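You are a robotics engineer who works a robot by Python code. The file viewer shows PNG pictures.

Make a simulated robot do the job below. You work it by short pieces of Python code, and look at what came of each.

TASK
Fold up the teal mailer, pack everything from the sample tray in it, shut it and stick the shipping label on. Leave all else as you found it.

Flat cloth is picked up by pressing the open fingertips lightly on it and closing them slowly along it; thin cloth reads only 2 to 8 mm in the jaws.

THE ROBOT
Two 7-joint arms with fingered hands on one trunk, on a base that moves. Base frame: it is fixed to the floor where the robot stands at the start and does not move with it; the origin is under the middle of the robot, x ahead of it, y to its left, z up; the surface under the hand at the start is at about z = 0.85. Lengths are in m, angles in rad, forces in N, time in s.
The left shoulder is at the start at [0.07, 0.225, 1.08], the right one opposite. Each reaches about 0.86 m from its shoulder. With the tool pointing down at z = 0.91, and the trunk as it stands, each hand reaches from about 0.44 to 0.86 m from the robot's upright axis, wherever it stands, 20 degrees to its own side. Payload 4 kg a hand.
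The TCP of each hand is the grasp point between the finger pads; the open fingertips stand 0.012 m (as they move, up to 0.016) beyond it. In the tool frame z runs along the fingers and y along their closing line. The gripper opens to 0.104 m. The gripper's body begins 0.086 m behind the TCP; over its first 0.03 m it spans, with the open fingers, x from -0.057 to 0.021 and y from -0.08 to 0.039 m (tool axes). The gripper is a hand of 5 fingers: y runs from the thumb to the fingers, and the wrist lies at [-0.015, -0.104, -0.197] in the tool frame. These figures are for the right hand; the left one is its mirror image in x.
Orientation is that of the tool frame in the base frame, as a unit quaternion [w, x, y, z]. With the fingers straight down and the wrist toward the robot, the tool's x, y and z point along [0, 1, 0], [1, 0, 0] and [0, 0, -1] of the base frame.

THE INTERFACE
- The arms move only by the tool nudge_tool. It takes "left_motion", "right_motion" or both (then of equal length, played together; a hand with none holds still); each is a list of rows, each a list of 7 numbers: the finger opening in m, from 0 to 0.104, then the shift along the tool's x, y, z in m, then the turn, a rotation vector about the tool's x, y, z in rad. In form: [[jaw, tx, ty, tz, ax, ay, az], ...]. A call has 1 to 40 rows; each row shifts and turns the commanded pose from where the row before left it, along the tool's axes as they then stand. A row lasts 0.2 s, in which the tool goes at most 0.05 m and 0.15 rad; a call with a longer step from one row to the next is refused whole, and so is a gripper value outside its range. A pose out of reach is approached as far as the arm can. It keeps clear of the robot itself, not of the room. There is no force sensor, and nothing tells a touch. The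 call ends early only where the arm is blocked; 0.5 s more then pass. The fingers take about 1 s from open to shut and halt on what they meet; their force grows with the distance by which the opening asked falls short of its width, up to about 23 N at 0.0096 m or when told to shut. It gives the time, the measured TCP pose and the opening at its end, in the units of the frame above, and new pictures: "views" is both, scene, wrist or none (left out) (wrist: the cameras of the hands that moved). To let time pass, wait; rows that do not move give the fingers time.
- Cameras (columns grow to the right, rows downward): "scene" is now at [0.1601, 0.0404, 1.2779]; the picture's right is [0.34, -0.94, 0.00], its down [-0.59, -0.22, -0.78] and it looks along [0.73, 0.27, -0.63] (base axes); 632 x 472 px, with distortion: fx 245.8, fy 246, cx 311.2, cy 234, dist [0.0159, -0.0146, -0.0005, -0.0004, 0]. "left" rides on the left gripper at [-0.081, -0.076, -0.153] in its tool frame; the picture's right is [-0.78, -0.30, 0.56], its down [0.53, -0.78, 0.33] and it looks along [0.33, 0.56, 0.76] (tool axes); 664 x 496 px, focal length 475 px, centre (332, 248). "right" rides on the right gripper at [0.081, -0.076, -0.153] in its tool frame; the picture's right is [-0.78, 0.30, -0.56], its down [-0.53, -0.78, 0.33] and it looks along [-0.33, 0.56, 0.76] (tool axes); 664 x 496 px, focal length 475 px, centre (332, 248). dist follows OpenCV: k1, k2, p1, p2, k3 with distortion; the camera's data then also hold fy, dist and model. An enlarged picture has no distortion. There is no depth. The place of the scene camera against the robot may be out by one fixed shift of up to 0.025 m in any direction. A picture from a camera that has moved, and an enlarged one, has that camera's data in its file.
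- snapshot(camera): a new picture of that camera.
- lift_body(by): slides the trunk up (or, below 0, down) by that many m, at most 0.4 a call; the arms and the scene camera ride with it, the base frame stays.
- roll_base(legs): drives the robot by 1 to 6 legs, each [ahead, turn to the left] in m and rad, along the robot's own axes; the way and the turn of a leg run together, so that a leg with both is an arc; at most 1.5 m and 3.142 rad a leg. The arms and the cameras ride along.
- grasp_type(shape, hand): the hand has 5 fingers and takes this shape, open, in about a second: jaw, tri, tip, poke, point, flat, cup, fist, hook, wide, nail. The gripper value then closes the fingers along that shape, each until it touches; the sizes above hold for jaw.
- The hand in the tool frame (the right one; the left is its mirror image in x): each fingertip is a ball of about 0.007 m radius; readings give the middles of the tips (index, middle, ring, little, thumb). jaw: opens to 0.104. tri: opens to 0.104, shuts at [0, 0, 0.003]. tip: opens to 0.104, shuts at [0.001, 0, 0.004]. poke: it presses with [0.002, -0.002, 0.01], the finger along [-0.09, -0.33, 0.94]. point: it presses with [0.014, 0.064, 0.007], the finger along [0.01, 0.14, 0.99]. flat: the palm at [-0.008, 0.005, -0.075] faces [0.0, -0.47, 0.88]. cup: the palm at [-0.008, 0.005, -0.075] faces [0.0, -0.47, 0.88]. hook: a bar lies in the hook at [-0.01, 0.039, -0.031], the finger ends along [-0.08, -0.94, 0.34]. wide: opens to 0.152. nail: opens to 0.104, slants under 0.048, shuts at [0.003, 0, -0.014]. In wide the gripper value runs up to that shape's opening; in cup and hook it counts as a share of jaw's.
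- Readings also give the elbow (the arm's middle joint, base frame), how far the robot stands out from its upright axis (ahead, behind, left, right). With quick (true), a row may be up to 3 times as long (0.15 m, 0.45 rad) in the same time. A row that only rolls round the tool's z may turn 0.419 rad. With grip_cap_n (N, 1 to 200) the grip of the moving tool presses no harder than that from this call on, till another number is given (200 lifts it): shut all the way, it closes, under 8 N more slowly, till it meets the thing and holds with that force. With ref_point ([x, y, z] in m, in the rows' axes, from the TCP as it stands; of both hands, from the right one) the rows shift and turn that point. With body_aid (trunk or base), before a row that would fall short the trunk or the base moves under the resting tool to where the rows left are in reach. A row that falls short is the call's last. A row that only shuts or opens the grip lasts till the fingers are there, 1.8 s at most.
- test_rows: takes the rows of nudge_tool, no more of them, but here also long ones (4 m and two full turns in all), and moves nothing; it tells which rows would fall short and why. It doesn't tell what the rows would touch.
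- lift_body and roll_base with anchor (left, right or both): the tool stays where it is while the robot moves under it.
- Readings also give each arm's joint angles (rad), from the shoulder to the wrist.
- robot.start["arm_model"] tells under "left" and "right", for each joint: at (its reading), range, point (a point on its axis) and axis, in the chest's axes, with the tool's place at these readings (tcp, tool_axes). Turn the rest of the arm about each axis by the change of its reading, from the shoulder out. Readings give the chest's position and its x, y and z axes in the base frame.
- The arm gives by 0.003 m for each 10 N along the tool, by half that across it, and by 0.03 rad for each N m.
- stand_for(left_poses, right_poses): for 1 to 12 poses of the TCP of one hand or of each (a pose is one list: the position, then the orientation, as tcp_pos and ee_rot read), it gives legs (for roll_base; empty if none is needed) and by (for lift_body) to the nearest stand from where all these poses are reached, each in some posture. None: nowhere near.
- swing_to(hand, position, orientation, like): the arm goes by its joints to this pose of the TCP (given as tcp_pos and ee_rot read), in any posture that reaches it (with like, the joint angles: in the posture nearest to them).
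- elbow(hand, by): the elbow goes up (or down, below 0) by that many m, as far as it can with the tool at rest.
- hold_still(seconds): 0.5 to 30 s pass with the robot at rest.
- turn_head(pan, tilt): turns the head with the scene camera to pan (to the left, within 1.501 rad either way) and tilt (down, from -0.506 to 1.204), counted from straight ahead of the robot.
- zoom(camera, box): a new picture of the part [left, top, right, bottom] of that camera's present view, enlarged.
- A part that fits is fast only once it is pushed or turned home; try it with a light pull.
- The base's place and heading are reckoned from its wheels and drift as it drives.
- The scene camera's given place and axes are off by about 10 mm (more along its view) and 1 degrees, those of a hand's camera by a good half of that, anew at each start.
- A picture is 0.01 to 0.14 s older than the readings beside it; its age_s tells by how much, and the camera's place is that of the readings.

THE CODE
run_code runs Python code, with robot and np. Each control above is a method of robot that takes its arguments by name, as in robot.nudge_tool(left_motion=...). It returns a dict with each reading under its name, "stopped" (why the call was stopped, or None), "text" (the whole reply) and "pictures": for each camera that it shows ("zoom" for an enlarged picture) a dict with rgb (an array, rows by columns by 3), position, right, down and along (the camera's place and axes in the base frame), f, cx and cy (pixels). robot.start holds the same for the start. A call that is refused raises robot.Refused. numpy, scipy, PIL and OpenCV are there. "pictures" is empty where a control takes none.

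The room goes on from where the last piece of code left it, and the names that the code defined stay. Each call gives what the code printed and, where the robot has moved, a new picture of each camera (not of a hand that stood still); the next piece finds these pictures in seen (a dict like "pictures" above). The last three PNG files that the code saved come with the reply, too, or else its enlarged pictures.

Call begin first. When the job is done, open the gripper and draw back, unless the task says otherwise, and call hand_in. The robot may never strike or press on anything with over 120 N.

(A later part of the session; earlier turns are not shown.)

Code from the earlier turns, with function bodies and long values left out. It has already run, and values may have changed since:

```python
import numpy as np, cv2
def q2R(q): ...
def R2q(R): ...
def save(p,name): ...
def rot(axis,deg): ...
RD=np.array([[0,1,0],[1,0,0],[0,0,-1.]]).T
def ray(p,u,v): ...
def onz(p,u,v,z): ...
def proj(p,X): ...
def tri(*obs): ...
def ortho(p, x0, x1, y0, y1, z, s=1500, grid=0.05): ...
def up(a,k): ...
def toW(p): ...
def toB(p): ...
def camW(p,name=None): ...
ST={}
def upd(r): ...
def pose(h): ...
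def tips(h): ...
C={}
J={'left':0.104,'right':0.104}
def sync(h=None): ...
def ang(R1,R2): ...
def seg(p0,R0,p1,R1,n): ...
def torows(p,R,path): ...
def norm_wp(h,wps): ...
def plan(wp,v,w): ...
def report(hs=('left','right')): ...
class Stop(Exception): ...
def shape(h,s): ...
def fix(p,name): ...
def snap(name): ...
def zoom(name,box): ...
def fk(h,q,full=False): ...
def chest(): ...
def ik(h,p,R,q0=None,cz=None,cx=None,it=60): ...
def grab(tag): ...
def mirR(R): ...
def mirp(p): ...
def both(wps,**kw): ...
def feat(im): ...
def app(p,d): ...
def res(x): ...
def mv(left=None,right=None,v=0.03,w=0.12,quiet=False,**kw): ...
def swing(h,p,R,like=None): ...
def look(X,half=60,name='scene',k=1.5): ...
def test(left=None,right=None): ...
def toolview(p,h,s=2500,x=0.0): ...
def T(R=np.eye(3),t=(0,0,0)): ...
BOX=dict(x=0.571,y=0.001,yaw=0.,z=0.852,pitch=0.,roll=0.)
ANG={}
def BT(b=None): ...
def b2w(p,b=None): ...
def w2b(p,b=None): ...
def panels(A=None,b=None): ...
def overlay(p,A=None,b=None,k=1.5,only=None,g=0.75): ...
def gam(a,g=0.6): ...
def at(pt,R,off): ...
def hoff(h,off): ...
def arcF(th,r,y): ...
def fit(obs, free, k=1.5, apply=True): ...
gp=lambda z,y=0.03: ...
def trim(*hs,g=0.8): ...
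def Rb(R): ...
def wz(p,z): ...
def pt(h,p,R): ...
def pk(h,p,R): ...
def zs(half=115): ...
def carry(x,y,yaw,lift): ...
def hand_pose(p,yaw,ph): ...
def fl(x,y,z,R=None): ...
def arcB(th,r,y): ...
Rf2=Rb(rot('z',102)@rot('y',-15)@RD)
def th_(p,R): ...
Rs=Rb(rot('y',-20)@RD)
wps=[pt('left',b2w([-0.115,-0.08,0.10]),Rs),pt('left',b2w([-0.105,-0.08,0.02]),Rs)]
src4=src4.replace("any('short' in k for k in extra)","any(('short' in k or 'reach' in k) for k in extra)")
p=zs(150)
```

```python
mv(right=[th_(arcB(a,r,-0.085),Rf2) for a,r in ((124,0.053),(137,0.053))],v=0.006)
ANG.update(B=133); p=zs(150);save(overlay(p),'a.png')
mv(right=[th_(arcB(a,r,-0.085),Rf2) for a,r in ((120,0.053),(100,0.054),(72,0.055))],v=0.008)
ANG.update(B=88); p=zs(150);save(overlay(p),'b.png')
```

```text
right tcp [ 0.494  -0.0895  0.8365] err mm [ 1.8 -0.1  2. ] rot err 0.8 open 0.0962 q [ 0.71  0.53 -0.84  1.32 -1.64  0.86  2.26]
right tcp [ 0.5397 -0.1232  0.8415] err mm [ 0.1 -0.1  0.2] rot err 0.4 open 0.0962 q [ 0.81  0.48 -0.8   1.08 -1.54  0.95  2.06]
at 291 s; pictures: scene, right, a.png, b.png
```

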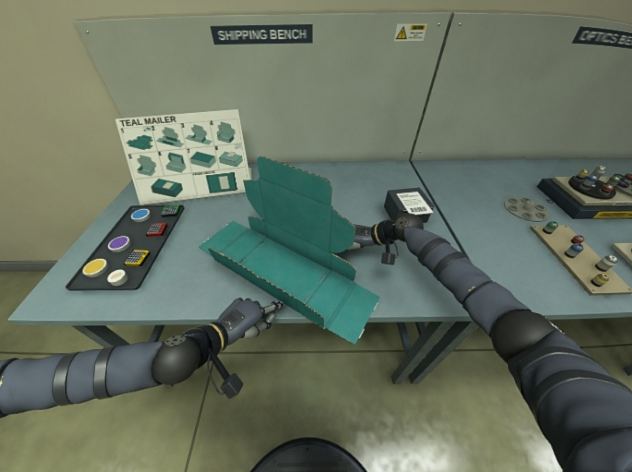

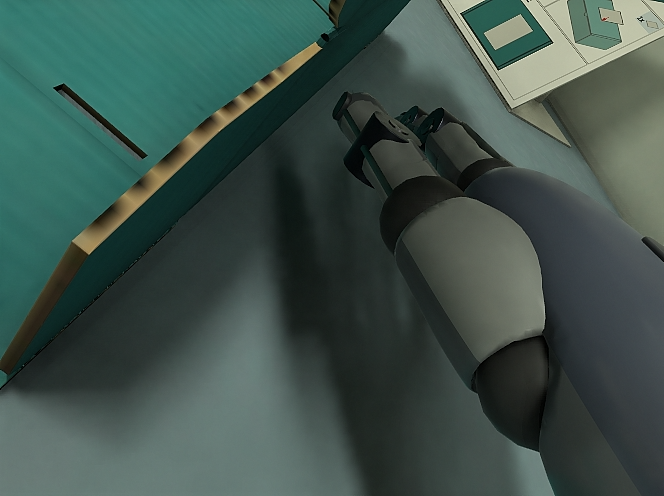

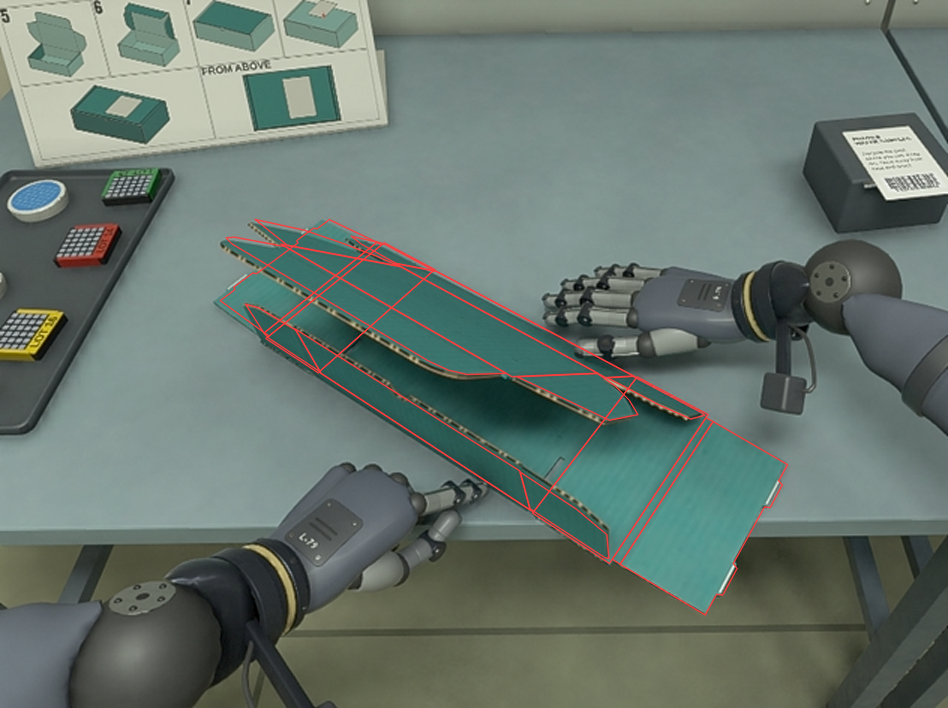

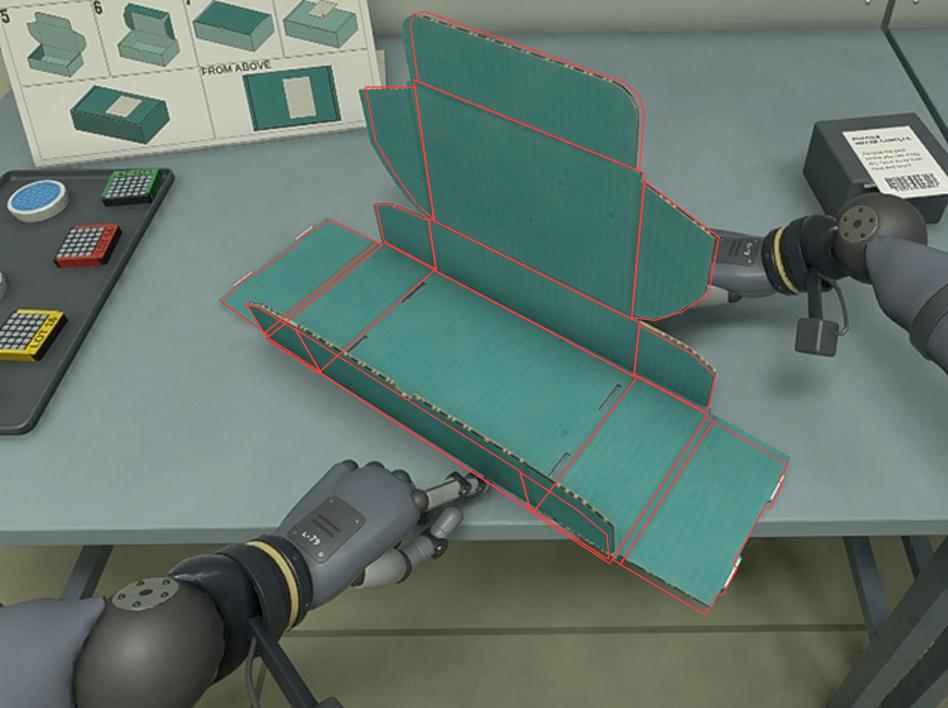

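```python
src8=r'''
MCP=np.array([[0.011,0.0325,-0.081],[-0.011,0.035,-0.079],[-0.031,0.0325,-0.081],[-0.049,0.026,-0.086]])
TB=np.array([0.010,-0.0285,-0.10])
CURL=[[[-0.010,0.033,-0.033],[-0.0095,0.007,-0.034],[-0.009,-0.004,-0.047]],[[-0.028,0.028,-0.036],[-0.026,0.003,-0.041],[-0.025,-0.007,-0.055]],[[-0.043,0.024,-0.041],[-0.039,0.0,-0.047],[-0.037,-0.008,-0.062]]]
def _mix(a,b,t): return np.array(a)*(1-t)+np.array(b)*t
def links(shape,j):
    t=min(j,0.104)/0.104
    if shape in('jaw','tip','tri'):
        y=0.0075+j/2
        ix=[_mix([0.008,0.018,-0.0345],[0.008,0.047,-0.035],t),_mix([0.007,0.012,-0.011],[0.007,0.055,-0.012],t),[0.006,y,0.0035]]
        th=[_mix([0.005,-0.025,-0.049],[0.005,-0.042,-0.0525],t),_mix([0.002,-0.016,-0.0155],[0.002,-0.055,-0.02],t),[0,-y,0.0025]]
        f=[ix,[_mix([-0.011,0.034,-0.0325],[-0.011,0.064,-0.042],t),_mix([-0.011,0.02,-0.01],[-0.011,0.066,-0.015],t),[-0.011,y,0.004]],
           [_mix([-0.029,0.032,-0.035],[-0.029,0.06,-0.044],t),_mix([-0.028,0.02,-0.013],[-0.028,0.064,-0.018],t),[-0.0275,y,0]],
           [_mix([-0.046,0.036,-0.042],[-0.046,0.056,-0.054],t),_mix([-0.044,0.026,-0.02],[-0.044,0.062,-0.033],t),[-0.043,y+0.002,-0.013-0.005*t]]]
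        if shape=='tip':
            f=[[_mix([0.006,0.032,-0.034],[0.006,0.052,-0.038],t),_mix([0.003,0.02,-0.01],[0.003,0.058,-0.014],t),[0.001,y,0.003]]]+CURL
            th=[_mix([0.005,-0.036,-0.051],[0.005,-0.044,-0.053],t),_mix([0.002,-0.022,-0.015],[0.002,-0.057,-0.02],t),[0,-y,0.003]]
        if shape=='tri': f=f[:2]+CURL[1:]
    elif shape=='poke':
        f=[[[0.006,0.015,-0.038],[0.004,0.006,-0.013],[0.002,0.001,0.003]]]+CURL; th=[[0.008,-0.0445,-0.054],[0.008,-0.021,-0.027],[0.007,-0.003,-0.041]]
    elif shape=='point':
        f=[[[0.012,0.047,-0.037],[0.013,0.056,-0.014],[0.0138,0.0618,0]]]+[(np.array(c)+[0,-0.004,-0.004]).tolist() for c in CURL]; th=[[0.014,-0.0185,-0.05],[0.017,0.0115,-0.025],[0.0176,0.0306,-0.0265]]
    elif shape=='flat':
        f=[[[0.012,0.066,-0.05],[0.012,0.085,-0.034],[0.0122,0.0963,-0.0252]],[[-0.011,0.074,-0.053],[-0.011,0.094,-0.033],[-0.0115,0.106,-0.0183]],[[-0.032,0.069,-0.056],[-0.033,0.087,-0.037],[-0.0333,0.0974,-0.0237]],[[-0.052,0.055,-0.06],[-0.054,0.068,-0.045],[-0.055,0.0753,-0.0363]]]
        th=[[0.028,0.01,-0.074],[0.036,0.04,-0.055],[0.041,0.0576,-0.0469]]
    return [np.array(a,float) for a in f],np.array(th,float)
def hand_spheres(h,shape,j):
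    f,th=links(shape,j); S=[]
    def cap(a,b,r0,r1,n,k=4):
        for t in np.linspace(0,1,k): S.append((_mix(a,b,t),r0+(r1-r0)*t,n))
    for i,(m,l) in enumerate(zip(MCP,f)):
        n='imrl'[i]; cap(m,l[0],.010,.009,n+'1',5); cap(l[0],l[1],.009,.0085,n+'2',3); cap(l[1],l[2],.0078,.0075,n+'tip',3)
        cap(m+[0,-.008,-.004],[-0.013+(m[0]+0.018)*0.5,-0.04,-0.122],.013,.015,'palm',6)
    cap(TB,_mix(TB,th[0],.5),.013,.017,'then',3); cap(_mix(TB,th[0],.5),th[0],.017,.012,'then',3); cap(th[0],th[1],.010,.009,'t2'); cap(th[1],th[2],.0085,.008,'ttip',3)
    cap([-0.015,-0.062,-0.15],[-0.015,-0.104,-0.197],.036,.042,'wrist',4)
    cap([0.015,-0.085,-0.175],[0.081,-0.08,-0.165],.008,.008,'strut',5); S.append((np.array([0.085,-0.082,-0.162]),.024,'cam'))
    P=np.array([s[0] for s in S]); 
    if h=='left': P[:,0]*=-1
    return P,np.array([s[1] for s in S]),[s[2] for s in S]
def polydist(P,poly):
    o=poly[0]; n=np.zeros(3)
    for i in range(1,len(poly)-1): n+=np.cross(poly[i]-o,poly[i+1]-o)
    n/=np.linalg.norm(n); d=(P-o)@n; Q=P-np.outer(d,n)
    ins=np.ones(len(P),bool); de=np.full(len(P),9.)
    hull=poly
    if len(poly)==12: hull=poly[[0,1,3,8,10,11]]
    for a,b in zip(hull,np.roll(hull,-1,0)):
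        e=b-a; ins&=(np.cross(e,Q-a)@n>=-1e-9); t=np.clip((P-a)@e/(e@e),0,1); de=np.minimum(de,np.linalg.norm(P-a-np.outer(t,e),axis=1))
    return np.where(ins,np.abs(d),de)
def clear(h,wp,shape=None,A=None,b=None,thr=0.004,other=None):
    p,R=wp[0],wp[1]; j=wp[2] if len(wp)>2 and wp[2] is not None else J[h]
    P,r,nm=hand_spheres(h,shape or ST[h+'_shape'],j); P=P@R.T+p; out={}
    for n,poly in panels(A,b).items():
        d=polydist(P,poly)-r-0.001
        for i in np.where(d<thr)[0]: out[n+':'+nm[i]]=min(out.get(n+':'+nm[i],9),round(float(d[i])*1000,1))
    d=np.hypot(np.maximum(P[:,2]-0.8505,0),np.maximum(0.336-P[:,0],0))-r
    for i in np.where(d<thr)[0]: out['table:'+nm[i]]=min(out.get('table:'+nm[i],9),round(float(d[i])*1000,1))
    oh='left' if h=='right' else 'right'
    op,oR,oj,osh=other if other else (C[oh][0],C[oh][1],J[oh],ST[oh+'_shape'])
    P2,r2,nm2=hand_spheres(oh,osh,oj); P2=P2@oR.T+op
    D=np.linalg.norm(P[:,None]-P2[None],axis=2)-r[:,None]-r2[None]
    if D.min()<0.02:
        i,k=np.unravel_index(D.argmin(),D.shape); out['hand:%s/%s'%(nm[i],nm2[k])]=round(float(D.min())*1000,1)
    return out
def drawhands(im,p,k=1.5):
    for h in('left','right'):
        P,r,nm=hand_spheres(h,ST[h+'_shape'],J[h]); q,R=pose(h); P=P@R.T+q; dep=(P-p['position'])@p['along']
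        for uv,rr,dd in zip(proj(p,P),r,dep):
            if dd>0.05: cv2.circle(im,(int(uv[0]*k),int(uv[1]*k)),int(rr/dd*p['f']*k),(255,255,0),1)
    return im
'''
open('h7.py','w').write(src8); exec(src8)
BOX.update(x=0.4845,y=0.063,yaw=-35.2); ANG.update(B=88.5,F=88)
save(drawhands(overlay(p),p),'a.png')
print(clear('right',C['right']),clear('left',C['left']))
```

```text
{} {'F:itip': 3.3}
at 291 s; pictures: a.png
```

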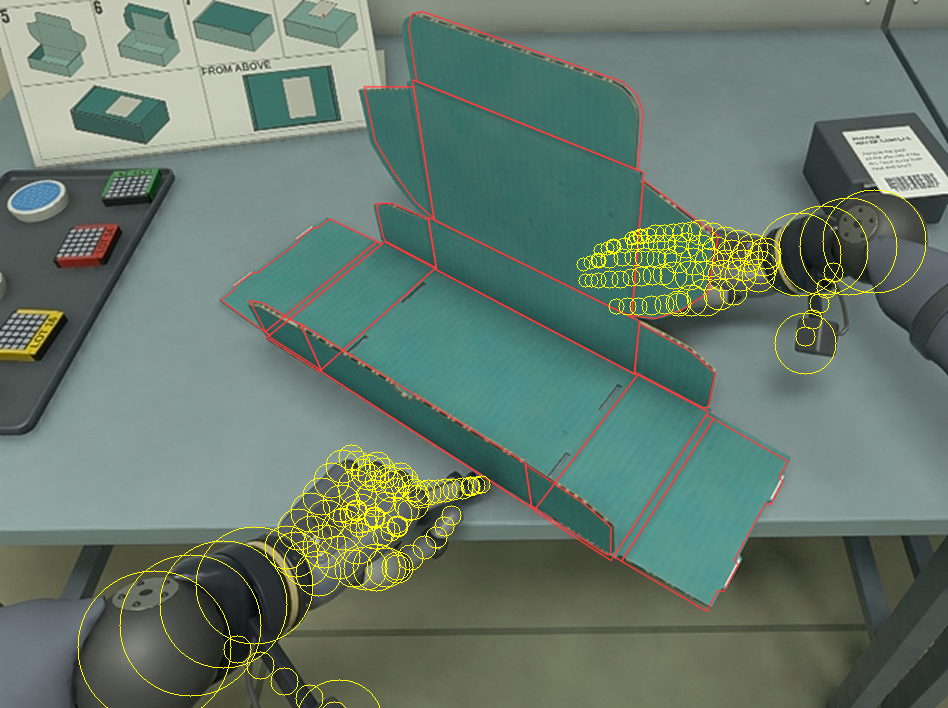

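```python
src9=r'''
def earpt(name,a,r,z,off=0.009):
    sx=1 if name[0]=='B' else -1; sy=-1 if name[1]=='R' else 1; t=np.radians(a)
    return b2w([sx*(0.08-r*np.sin(t)+off*np.cos(t)),sy*(0.121+r*np.cos(t)+off*np.sin(t)),z])
def ori(h,yaw,pitch,roll=0):
    R=rot('z',yaw)@rot('y',-pitch)@rot('x',roll)@RD
    return Rb(R if h=='right' else mirR(R))
def worst(c,skip): 
    v=[(d,k) for k,d in c.items() if not any(s in k for s in skip)]
    return min(v) if v else (20,'')
'''
open('h8.py','w').write(src9); exec(src9)
RLh=Rb(rot('z',-30)@RD); HL=(wz(b2w([-0.012,0.045,0]),0.864),RLh,0.07,'jaw')
for a in (-10,0,25,50,75,100,120,137):
    row=[]
    for yaw in (110,95,80,65,50,35):
        best=[]
        for pitch in (10,25):
            R=ori('right',yaw,pitch); wp=pt('right',earpt('BR',a,0.056,0.032),R)
            best.append(worst(clear('right',wp,'point',A=dict(ANG,BR=max(a,0)),thr=0.02,other=HL),['BR:itip']))
        row.append('%d:'%yaw+'/'.join('%s %.0f'%(k,d) for d,k in best))
    print(a,' | '.join(row))
```

```text
-10 110:BR:i1 9/BR:i1 9 | 95:BR:i1 9/BR:i1 9 | 80:BR:ttip 6/BR:i2 5 | 65:BR:ttip 0/BR:i1 -0 | 50:BR:i2 -1/BR:i1 -5 | 35:BR:i2 -4/BR:i2 -8
0 110:BR:i2 2/BR:i2 3 | 95:BR:i2 -0/BR:i2 0 | 80:BR:i2 -4/BR:i2 -4 | 65:BR:i2 -7/BR:i2 -9 | 50:BR:i2 -9/BR:i2 -8 | 35:BR:i2 -8/BR:i2 -9
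25 110:BR:i2 5/BR:i2 7 | 95:BR:i2 3/BR:i2 5 | 80:BR:i2 1/BR:i2 2 | 65:BR:i2 -1/BR:i2 -1 | 50:BR:i2 -5/BR:i2 -6 | 35:BR:i2 -8/BR:i2 -9
50 110:BR:i2 7/BR:i2 9 | 95:BR:i2 6/BR:i2 8 | 80:BR:i2 5/BR:i2 7 | 65:BR:i2 3/BR:i2 4 | 50:BR:i2 1/BR:i2 2 | 35:BR:i2 -2/BR:i2 -2
75 110:DR:r1 0/BR:i2 9 | 95:BR:i2 7/BR:i2 9 | 80:BR:i2 7/BR:i2 9 | 65:BR:i2 6/BR:i2 8 | 50:BR:i2 4/BR:i2 6 | 35:BR:i2 3/BR:i2 4
100 110:DR:palm -14/DR:r1 4 | 95:DR:l1 -2/BR:i2 9 | 80:BR:i2 8/BR:i2 9 | 65:BR:i2 8/BR:i2 9 | 50:BR:i2 7/BR:i2 9 | 35:BR:i2 6/FR:then -1
120 110:DR:r1 -10/DR:r1 -4 | 95:DR:palm -7/DR:r1 1 | 80:DR:l1 -7/BR:i2 9 | 65:BR:i2 8/BR:i2 9 | 50:BR:i2 8/BR:i2 9 | 35:BR:i2 8/FR:then 1
137 110:DR:palm -13/DR:palm -13 | 95:DR:palm -14/DR:r1 -8 | 80:DR:palm -10/DR:l1 4 | 65:DR:l1 1/BR:i2 9 | 50:BR:i2 8/BR:i2 9 | 35:BR:i2 8/FR:then 8
at 291 s; pictures: none, as the robot has not moved
```

```python
mv(left=[pt('left',b2w([-0.115,-0.08,0.02]),Rs),pt('left',b2w([-0.12,-0.03,0.15]),Rs)],right=[th_(b2w([0.125,-0.15,0.055]),Rf2),th_(b2w([0.125,-0.30,0.07]),Rf2)],quiet=True)
mv(left=[(wz(b2w([-0.06,0.045,0]),1.0),RLh)],quiet=True)
shape('left','jaw'); shape('right','point')
hp=b2w([-0.012,0.045,0])
print(clear('left',(wz(hp,0.864),RLh,0.07)))
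mv(left=[(wz(hp,0.99),RLh,0.07),(wz(hp,0.885),RLh)]); trim('left')
mv(left=[(wz(hp,0.859),RLh)],v=0.005)
path=[(-12,100),(0,100),(25,90),(50,80),(75,70),(100,60),(120,57),(137,55)]
wps=[pt('right',earpt('BR',-12,0.12,0.05),ori('right',100,25))]+[pt('right',earpt('BR',a,0.056,0.03),ori('right',y,25)) for a,y in path]
print(test(right=wps))
mv(right=wps[:2]); trim('right')
mv(right=wps[2:6],v=0.008,w=0.06)
ANG['BR']=75; p=zs(130); save(overlay(p),'a.png')
```

```text
{'base:itip': 0.0, 'base:mtip': -0.5, 'base:rtip': 3.5, 'base:ttip': 0.5, 'table:itip': 2.5, 'table:mtip': 2.0, 'table:ttip': 3.0}
left tcp [0.5024 0.105  0.8852] err mm [ 1.7 -1.7  0.2] rot err 0.5 open 0.0697 q [ 1.34  0.62 -1.66  1.36  1.77 -0.74 -0.56]
left tcp [0.5012 0.1068 0.884 ] err mm [ 0.5  0.1 -1. ] rot err 0.3 open 0.0697 q [ 1.34  0.63 -1.66  1.38  1.75 -0.73 -0.54]
left tcp [0.5006 0.1048 0.8643] err mm [-0.  -1.9  5.3] rot err 0.6 open 0.0692 q [ 1.3   0.61 -1.65  1.34  1.75 -0.7  -0.57]
['every row is in reach']
right tcp [ 0.4556 -0.1921  0.8568] err mm [0.6 1.4 0.9] rot err 0.3 open 0.0959 q [ 0.48  0.79 -0.63  1.47 -1.28  0.86  1.95]
right tcp [ 0.4547 -0.1935  0.8553] err mm [-0.3  0.  -0.6] rot err 0.3 open 0.0959 q [ 0.48  0.79 -0.63  1.47 -1.27  0.86  1.94]
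right tcp [ 0.3852 -0.117   0.8547] err mm [-1.1 -2.6 -1.2] rot err 0.4 open 0.0959 q [-0.04  0.48 -0.34  2.05 -2.58  0.73  3.01]
at 309 s; pictures: scene, right, left, a.png
```

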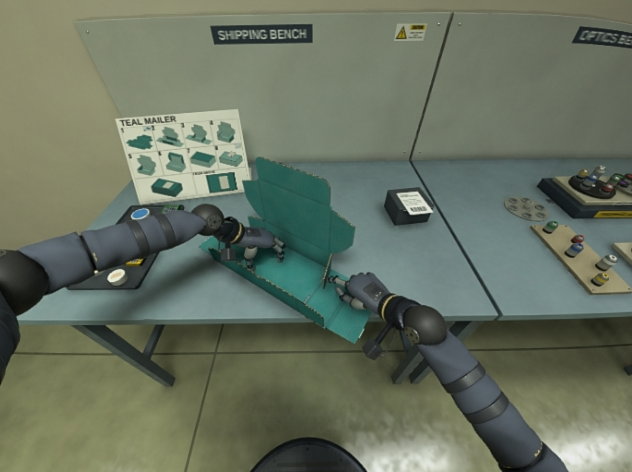

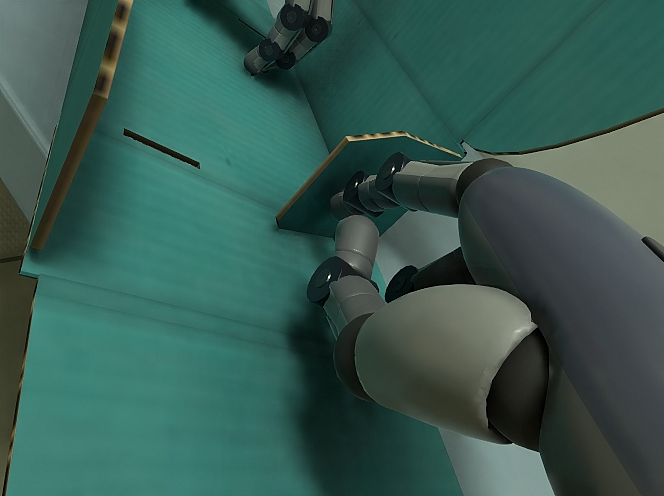

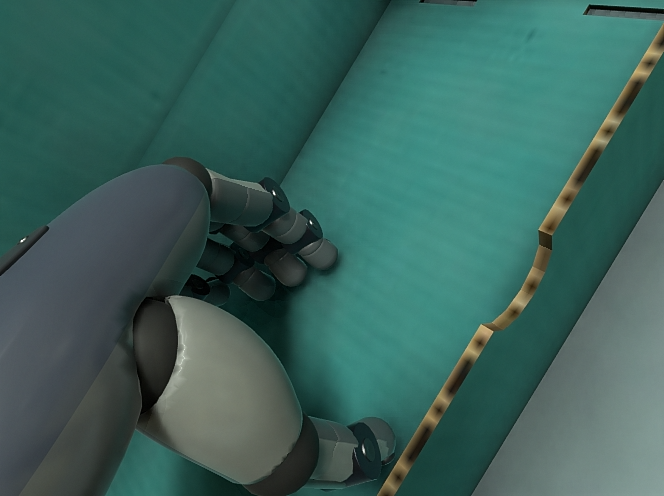

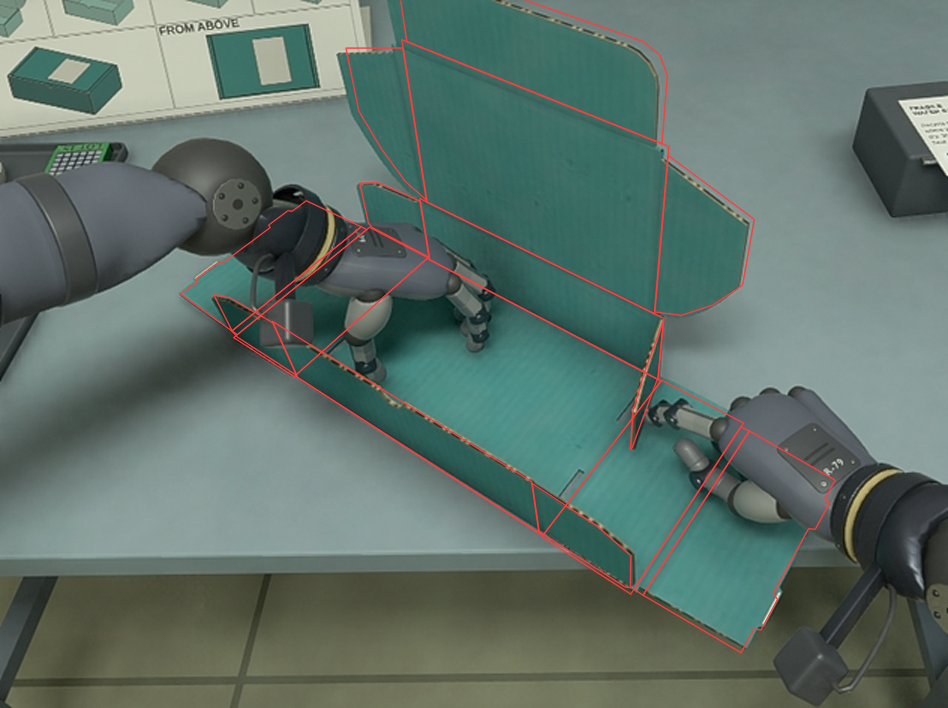

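```python
print(test(right=wps[6:]))
print(toW(ST['right_elbow']))
for q0 in ([1.2,0.8,-1.5,1.8,0.5,-0.6,0.5],[0.6,0.9,-1.2,1.9,-0.7,-0.5,1.5],ST['right_joint angles']):
    q=q0
    for w_ in wps[::-1]:
        q,e=ik('right',w_[0],w_[1],q0=q); print(np.round(q,2),round(e,4))
    print()
```

```text
["right hand would fall short: row 2, 3 (row 2: the arm would meet the robot's body; short by 0.015 m and 0.035 rad; another posture of the arm reaches the last pose; with body_aid the robot looks for a place from which the rows are in reach)"]
[-0.0227 -0.3738  0.9359]
[ 0.6   0.67 -1.25  1.99 -0.2  -0.94  1.2 ] 0.0
[ 0.58  0.73 -1.25  2.03 -0.2  -0.9   1.2 ] 0.0
[ 0.57  0.81 -1.26  2.07 -0.19 -0.82  1.2 ] 0.0
[ 0.64  0.97 -1.3   2.05 -0.08 -0.52  1.13] 0.0001
[ 0.83  1.07 -1.47  1.94  0.1  -0.2   0.99] 0.0
[ 1.22  1.05 -1.89  1.76  0.27  0.13  0.91] 0.0
[ 1.42  0.93 -2.14  1.51  0.23  0.46  0.99] 0.0
[ 1.43  0.91 -2.14  1.46  0.23  0.49  1.  ] 0.0
[ 1.52  1.06 -2.23  1.51  0.17  0.59  1.03] 0.0001

[ 0.7   0.7  -1.37  1.99 -0.21 -0.96  1.31] 0.0
[ 0.69  0.75 -1.38  2.03 -0.22 -0.92  1.31] 0.0
[ 0.68  0.83 -1.39  2.07 -0.22 -0.84  1.31] 0.0
[ 0.74  0.98 -1.43  2.05 -0.15 -0.53  1.25] 0.0001
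[ 0.89  1.07 -1.55  1.94 -0.03 -0.2   1.15] 0.0
[ 1.18  1.06 -1.84  1.76  0.08  0.13  1.08] 0.0
[ 1.34  0.96 -2.02  1.51  0.06  0.45  1.11] 0.0
[ 1.35  0.94 -2.02  1.46  0.06  0.48  1.13] 0.0003
[ 1.42  1.09 -2.07  1.51  0.02  0.59  1.14] 0.0001

[-0.13 -0.4   0.04  1.98 -2.86  0.89  2.41] 0.0161
[-0.16 -0.4   0.04  2.03 -2.86  0.94  2.39] 0.0064
[-0.17 -0.35  0.05  2.07 -2.8   1.    2.38] 0.0
[-0.11 -0.16  0.11  2.05 -2.53  1.13  2.31] 0.0001
[-0.01  0.01  0.17  1.94 -2.27  1.25  2.21] 0.0002
[ 0.12  0.14  0.18  1.76 -2.07  1.35  2.08] 0.0002
[ 0.29  0.23  0.15  1.51 -1.94  1.46  1.93] 0.0002
[ 0.33  0.23  0.15  1.46 -1.94  1.46  1.92] 0.0003
[ 0.29  0.33  0.24  1.51 -1.84  1.56  1.92] 0.0001
at 309 s; pictures: scene
```

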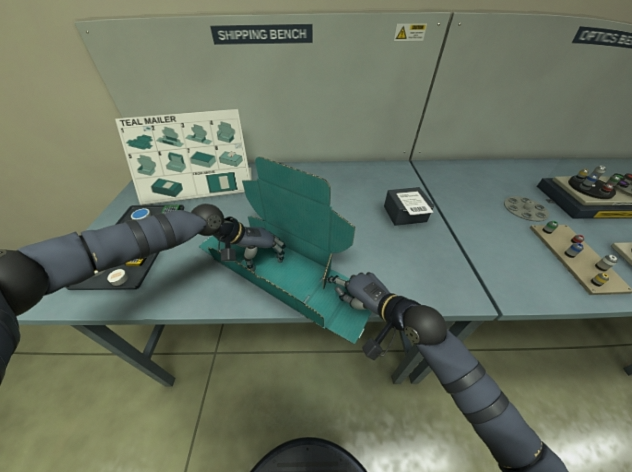

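```python
R=ori('right',85,25)
mv(right=[pt('right',earpt('BR',40,0.056,0.035),ori('right',80,25)),pt('right',b2w([0.06,-0.27,0.06]),R),pt('right',b2w([0.04,-0.33,0.17]),R)])
tp=pt('right',b2w([0.02,-0.32,0.17]),ori('right',65,15))
q,e=ik('right',*tp,q0=[1.1,1.1,-1.5,2.0,0.2,-0.6,1.0]); print(q,e)
swing('right',*tp,like=q)
p=zs(130); ANG['BR']=40; save(overlay(p),'a.png')
```

```text
right tcp [ 0.3005 -0.2838  0.9938] err mm [-0.9 -2.4 -2.1] rot err 0.6 open 0.0959 q [-0.55  1.02  0.49  2.22 -1.38  0.84  2.41]
[ 0.9186  1.7416 -1.2728  2.5133  0.848  -0.448   0.6491] 0.014512294582176077
Traceback (most recent call last):
  File "code54", line 6, in <module>
    swing('right',*tp,like=q)
    ~~~~~^^^^^^^^^^^^^^^^^^^^
Refused: it found no way there; nothing moved
at 311 s; pictures: scene, right
```

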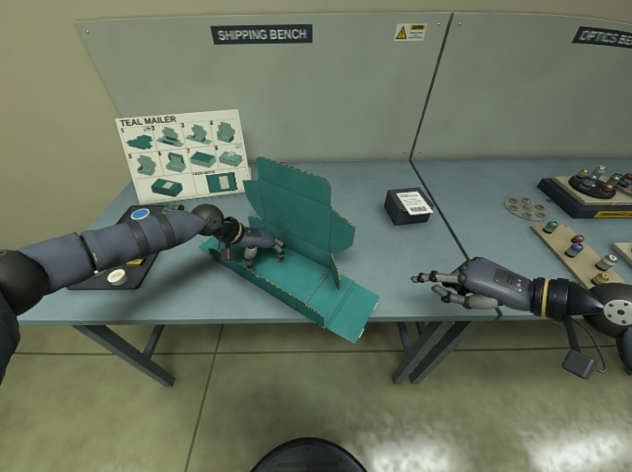

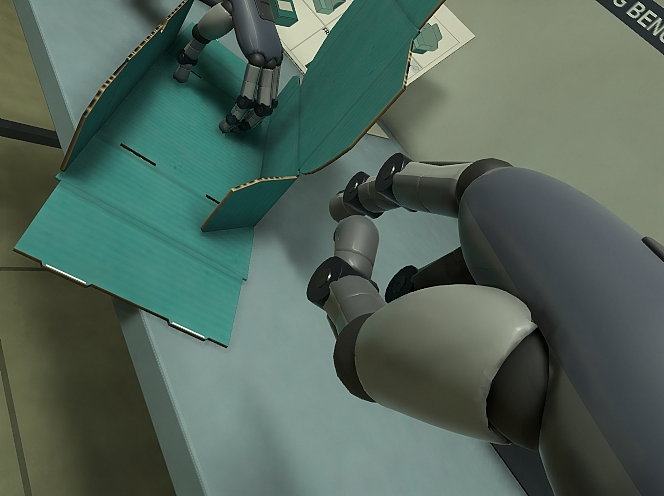

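```python
mv(left=[(wz(hp,0.88),RLh)],v=0.01,quiet=True)
r=upd(robot.roll_base(legs=[[-0.06,0]],anchor='left')); sync('right'); print(chest()[0]); report()
tp=pt('right',[0.43,-0.25,1.06],ori('right',65,10))
q,e=ik('right',*tp,q0=[1.1,1.1,-1.5,2.0,0.2,-0.6,1.0]); print(q,e)
swing('right',*tp,like=q)
p=zs(130); ANG['BR']=40; save(overlay(p),'a.png')
```

```text
[-0.158  -0.      1.2302]
left tcp [0.5005 0.1059 0.8795] err mm [-0.1 -0.8 -0.5] rot err 0.2 open 0.0697 q [ 1.29  0.46 -1.54  1.02  1.85 -0.84 -0.78]
right tcp [ 0.2422 -0.2827  0.9928] err mm [0. 0. 0.] rot err 0.0 open 0.0959 q [-0.55  1.02  0.49  2.22 -1.38  0.84  2.41]
[ 1.6395  1.3276 -1.6641  1.9603  1.4512 -0.7262  0.1701] 6.728658119319853e-06
None
right tcp [ 0.3865 -0.2925  1.05  ] err mm [ 2.5 -0.2  0.7] rot err 0.3 open 0.0959 q [ 1.46  1.33 -1.49  1.96  1.41 -0.74  0.17]
at 319 s; pictures: scene, right, left, a.png
```

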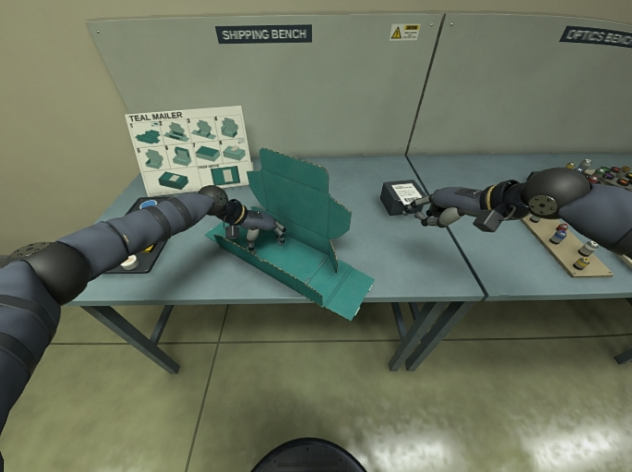

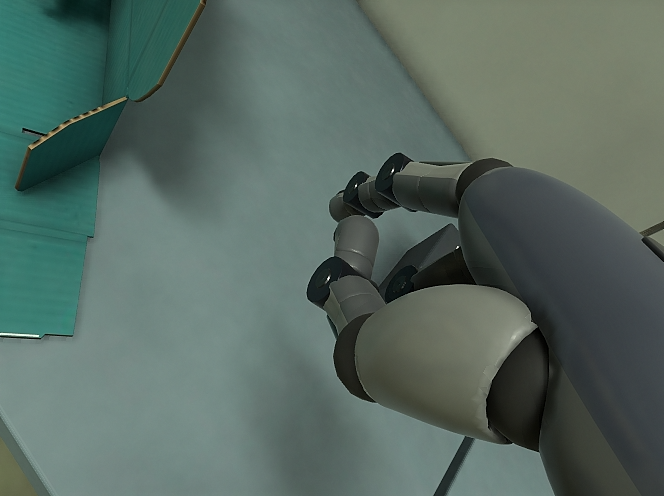

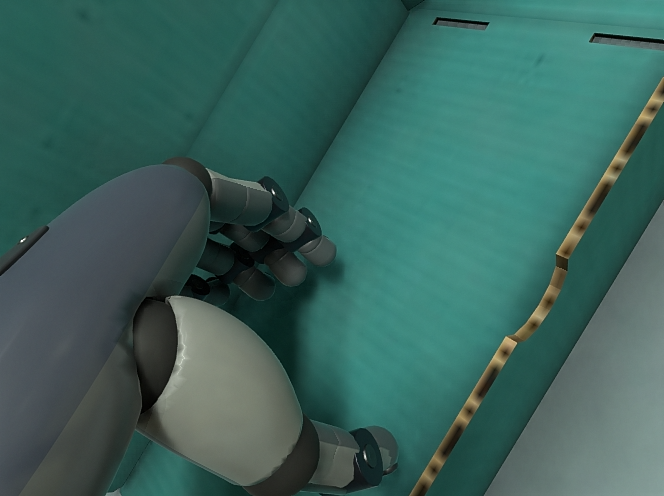

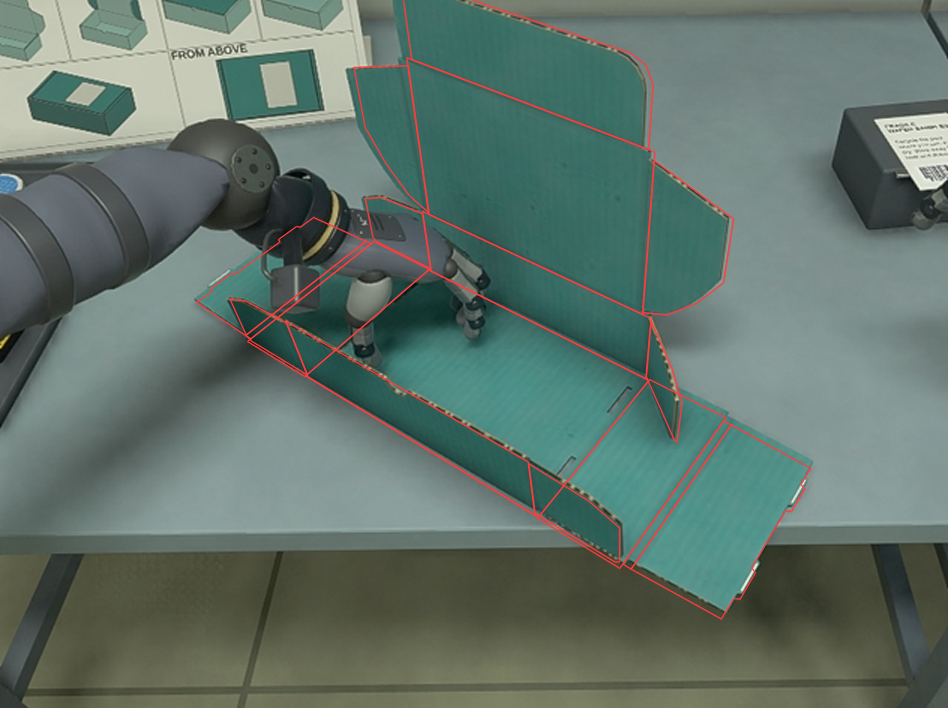

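```python
BOX.update(x=0.486,y=0.063,yaw=-35.0)
mv(left=[(wz(hp,0.859),RLh)],v=0.005)
path=[(22,82),(50,76),(75,68),(100,60),(120,57),(137,55)]
wps=[pt('right',earpt('BR',22,0.11,0.07),ori('right',80,18))]+[pt('right',earpt('BR',a,0.056,0.03),ori('right',y,20)) for a,y in path]
print(test(right=wps))
mv(right=wps[:2]); trim('right')
mv(right=wps[2:],v=0.008,w=0.06)
ANG['BR']=135; p=zs(130); save(overlay(p),'a.png')
mv(right=[wps[-2],wps[-3],wps[-4],pt('right',b2w([0.01,-0.19,0.05]),ori('right',65,20))],v=0.01)
ANG['BR']=90; p=zs(130); save(overlay(p),'b.png')
```

```text
left tcp [0.5012 0.1052 0.8644] err mm [ 0.6 -1.4  5.4] rot err 0.3 open 0.0691 q [ 1.24  0.43 -1.52  0.96  1.86 -0.82 -0.84]
['every row is in reach']
right tcp [ 0.4118 -0.1715  0.8604] err mm [ 1.2  0.4 -0.5] rot err 0.3 open 0.0959 q [ 1.26  0.94 -1.87  1.65  1.53 -0.06 -0.23]
right tcp [ 0.4095 -0.1722  0.8616] err mm [-1.  -0.3  0.7] rot err 0.3 open 0.0959 q [ 1.26  0.95 -1.87  1.66  1.54 -0.06 -0.24]
right tcp [ 0.415  -0.0599  0.8617] err mm [-0.6  0.7  0.8] rot err 0.4 open 0.0959 q [ 0.55  0.53 -0.98  1.79  0.09 -0.88  0.82]
right tcp [ 0.3416 -0.1401  0.8813] err mm [-0.2 -0.8  0.4] rot err 0.4 open 0.0959 q [ 0.46  0.93 -0.97  2.07  0.28 -0.67  0.74]
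at 331 s; pictures: scene, right, left, a.png, b.png
```

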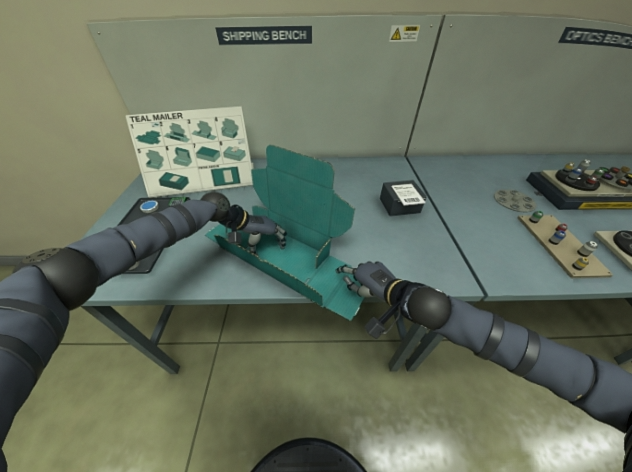

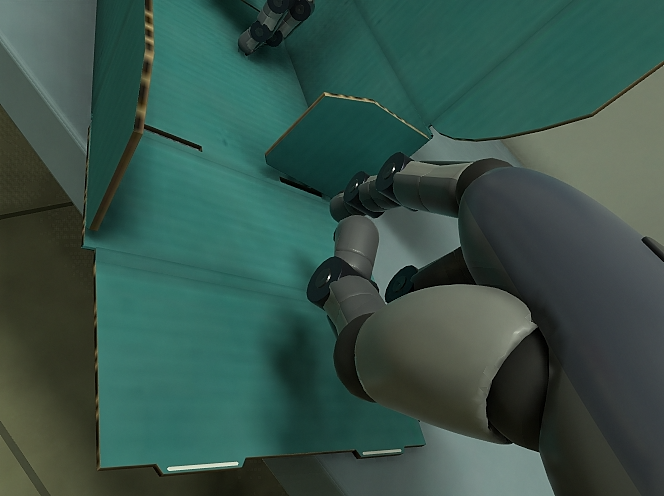

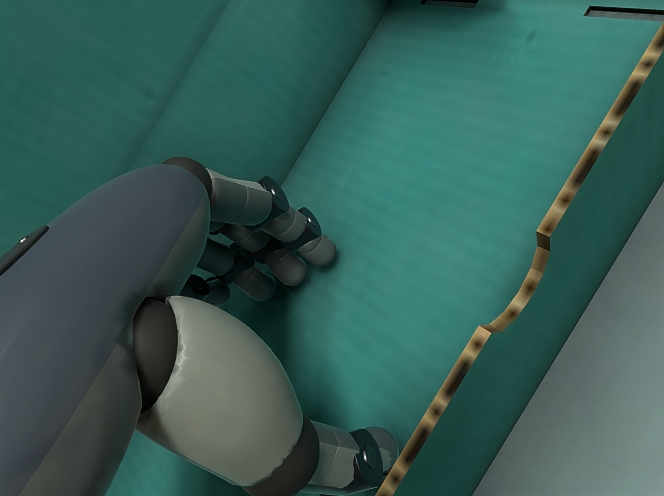

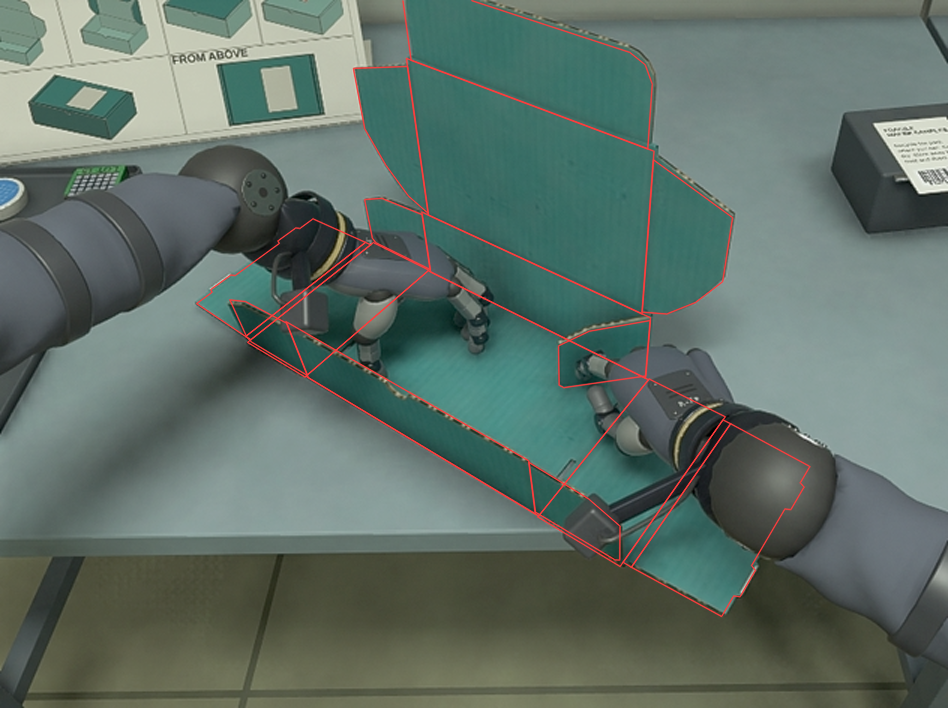

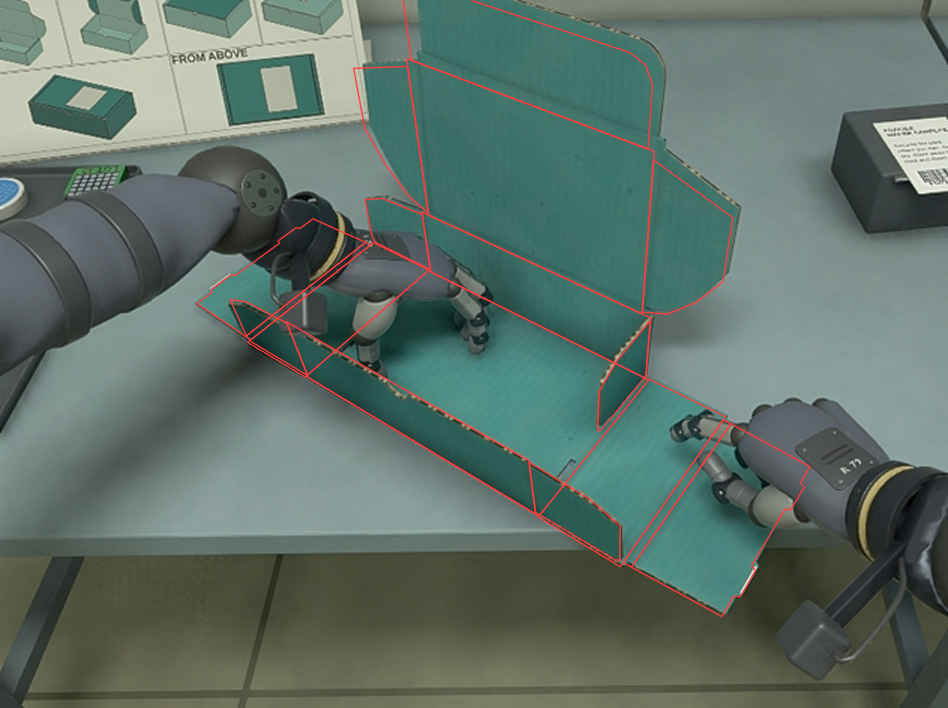

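```python
ANG.update(B=86.5)
for a in (-10,0,25,50,75,100,120,137):
    row=[]
    for yaw in (30,50,70,85,100):
        best=[]
        for pitch in (-5,15):
            R=ori('right',yaw,pitch); wp=pt('right',earpt('FR',a,0.056,0.034),R)
            best.append(worst(clear('right',wp,'point',A=dict(ANG,FR=max(a,0)),thr=0.02),['FR:itip']))
        row.append('%d:'%yaw+'/'.join('%s %.0f'%(k,d) for d,k in best))
    print(a,' | '.join(row))
```

```text
-10 30:FR:i1 9/FR:i2 9 | 50:FR:i1 9/FR:i2 9 | 70:FR:i2 8/FR:i1 9 | 85:FR:i2 6/FR:i2 7 | 100:FR:i2 4/FR:i2 3
0 30:FR:i2 1/FR:i2 6 | 50:FR:i2 0/FR:i2 3 | 70:FR:i2 -1/FR:i2 0 | 85:FR:i2 -3/FR:i2 -3 | 100:FR:i2 -6/FR:i2 -7
25 30:FR:i2 2/FR:i2 7 | 50:FR:i2 2/FR:i2 6 | 70:FR:i2 1/FR:i2 4 | 85:FR:i2 -0/FR:i2 2 | 100:FR:i2 -2/FR:i2 -0
50 30:FR:i2 3/FR:i2 7 | 50:FR:i2 3/FR:i2 8 | 70:FR:i2 2/FR:i2 7 | 85:FR:i2 2/FR:i2 6 | 100:FR:i2 1/FR:i2 4
75 30:FR:i2 3/FR:i2 6 | 50:FR:i2 4/FR:i2 8 | 70:FR:i2 4/FR:i2 8 | 85:FR:i2 3/FR:i2 8 | 100:FR:i2 3/FR:i2 7
100 30:FR:i2 2/FR:i2 4 | 50:FR:i2 3/FR:i2 6 | 70:FR:i2 4/FR:i2 8 | 85:FR:i2 4/FR:i2 9 | 100:FR:i2 4/FR:i2 9
120 30:FR:t2 -3/FR:t2 -3 | 50:FR:i2 3/FR:i2 4 | 70:FR:i2 4/FR:i2 7 | 85:FR:i2 4/FR:i2 8 | 100:BR:r1 4/BR:m1 7
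137 30:FR:ttip -8/F:t2 -7 | 50:FR:ttip -1/FR:ttip -1 | 70:FR:i2 3/FR:i2 5 | 85:FR:i2 4/BR:r1 7 | 100:FR:i2 5/BR:r1 -6
at 331 s; pictures: none, as the robot has not moved
```

```python
path=[(-14,50),(0,50),(25,52),(50,56),(75,62),(100,70),(120,75),(137,78)]
wps=[pt('right',b2w([0.0,-0.20,0.13]),ori('right',60,12)),pt('right',earpt('FR',-14,0.058,0.12),ori('right',50,12))]+[pt('right',earpt('FR',a,0.056,0.032),ori('right',y,12)) for a,y in path]
print(test(right=wps))
mv(right=wps[:3]); trim('right')
mv(right=wps[3:],v=0.008,w=0.06)
ANG['FR']=135; p=zs(130); save(overlay(p),'a.png')
mv(right=[wps[-2],wps[-3],wps[-4],pt('right',b2w([-0.02,-0.20,0.06]),ori('right',70,12)),pt('right',b2w([-0.02,-0.30,0.09]),ori('right',70,20))],v=0.01)
ANG['FR']=90; p=zs(130); save(overlay(p),'b.png')
```

```text
['every row is in reach']
right tcp [ 0.2495 -0.0484  0.8722] err mm [1.5 0.7 1. ] rot err 0.2 open 0.0959 q [ 0.48  0.61 -1.23  2.27 -0.09 -1.4   1.12]
right tcp [ 0.2463 -0.0497  0.8728] err mm [-1.8 -0.5  1.6] rot err 0.2 open 0.0959 q [ 0.48  0.61 -1.24  2.27 -0.1  -1.4   1.12]
right tcp [ 0.3715 -0.0397  0.8712] err mm [-1.4 -1.   0. ] rot err 0.4 open 0.0000 q [ 0.87  0.67 -1.31  1.83  0.59 -0.73  0.55]
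right tcp [ 0.2548 -0.2148  0.9226] err mm [-3.1  1.   1.7] rot err 0.2 open 0.0959 q [ 0.42  1.42 -1.05  2.33  0.18 -0.39  0.99]
at 346 s; pictures: scene, right, a.png, b.png
```

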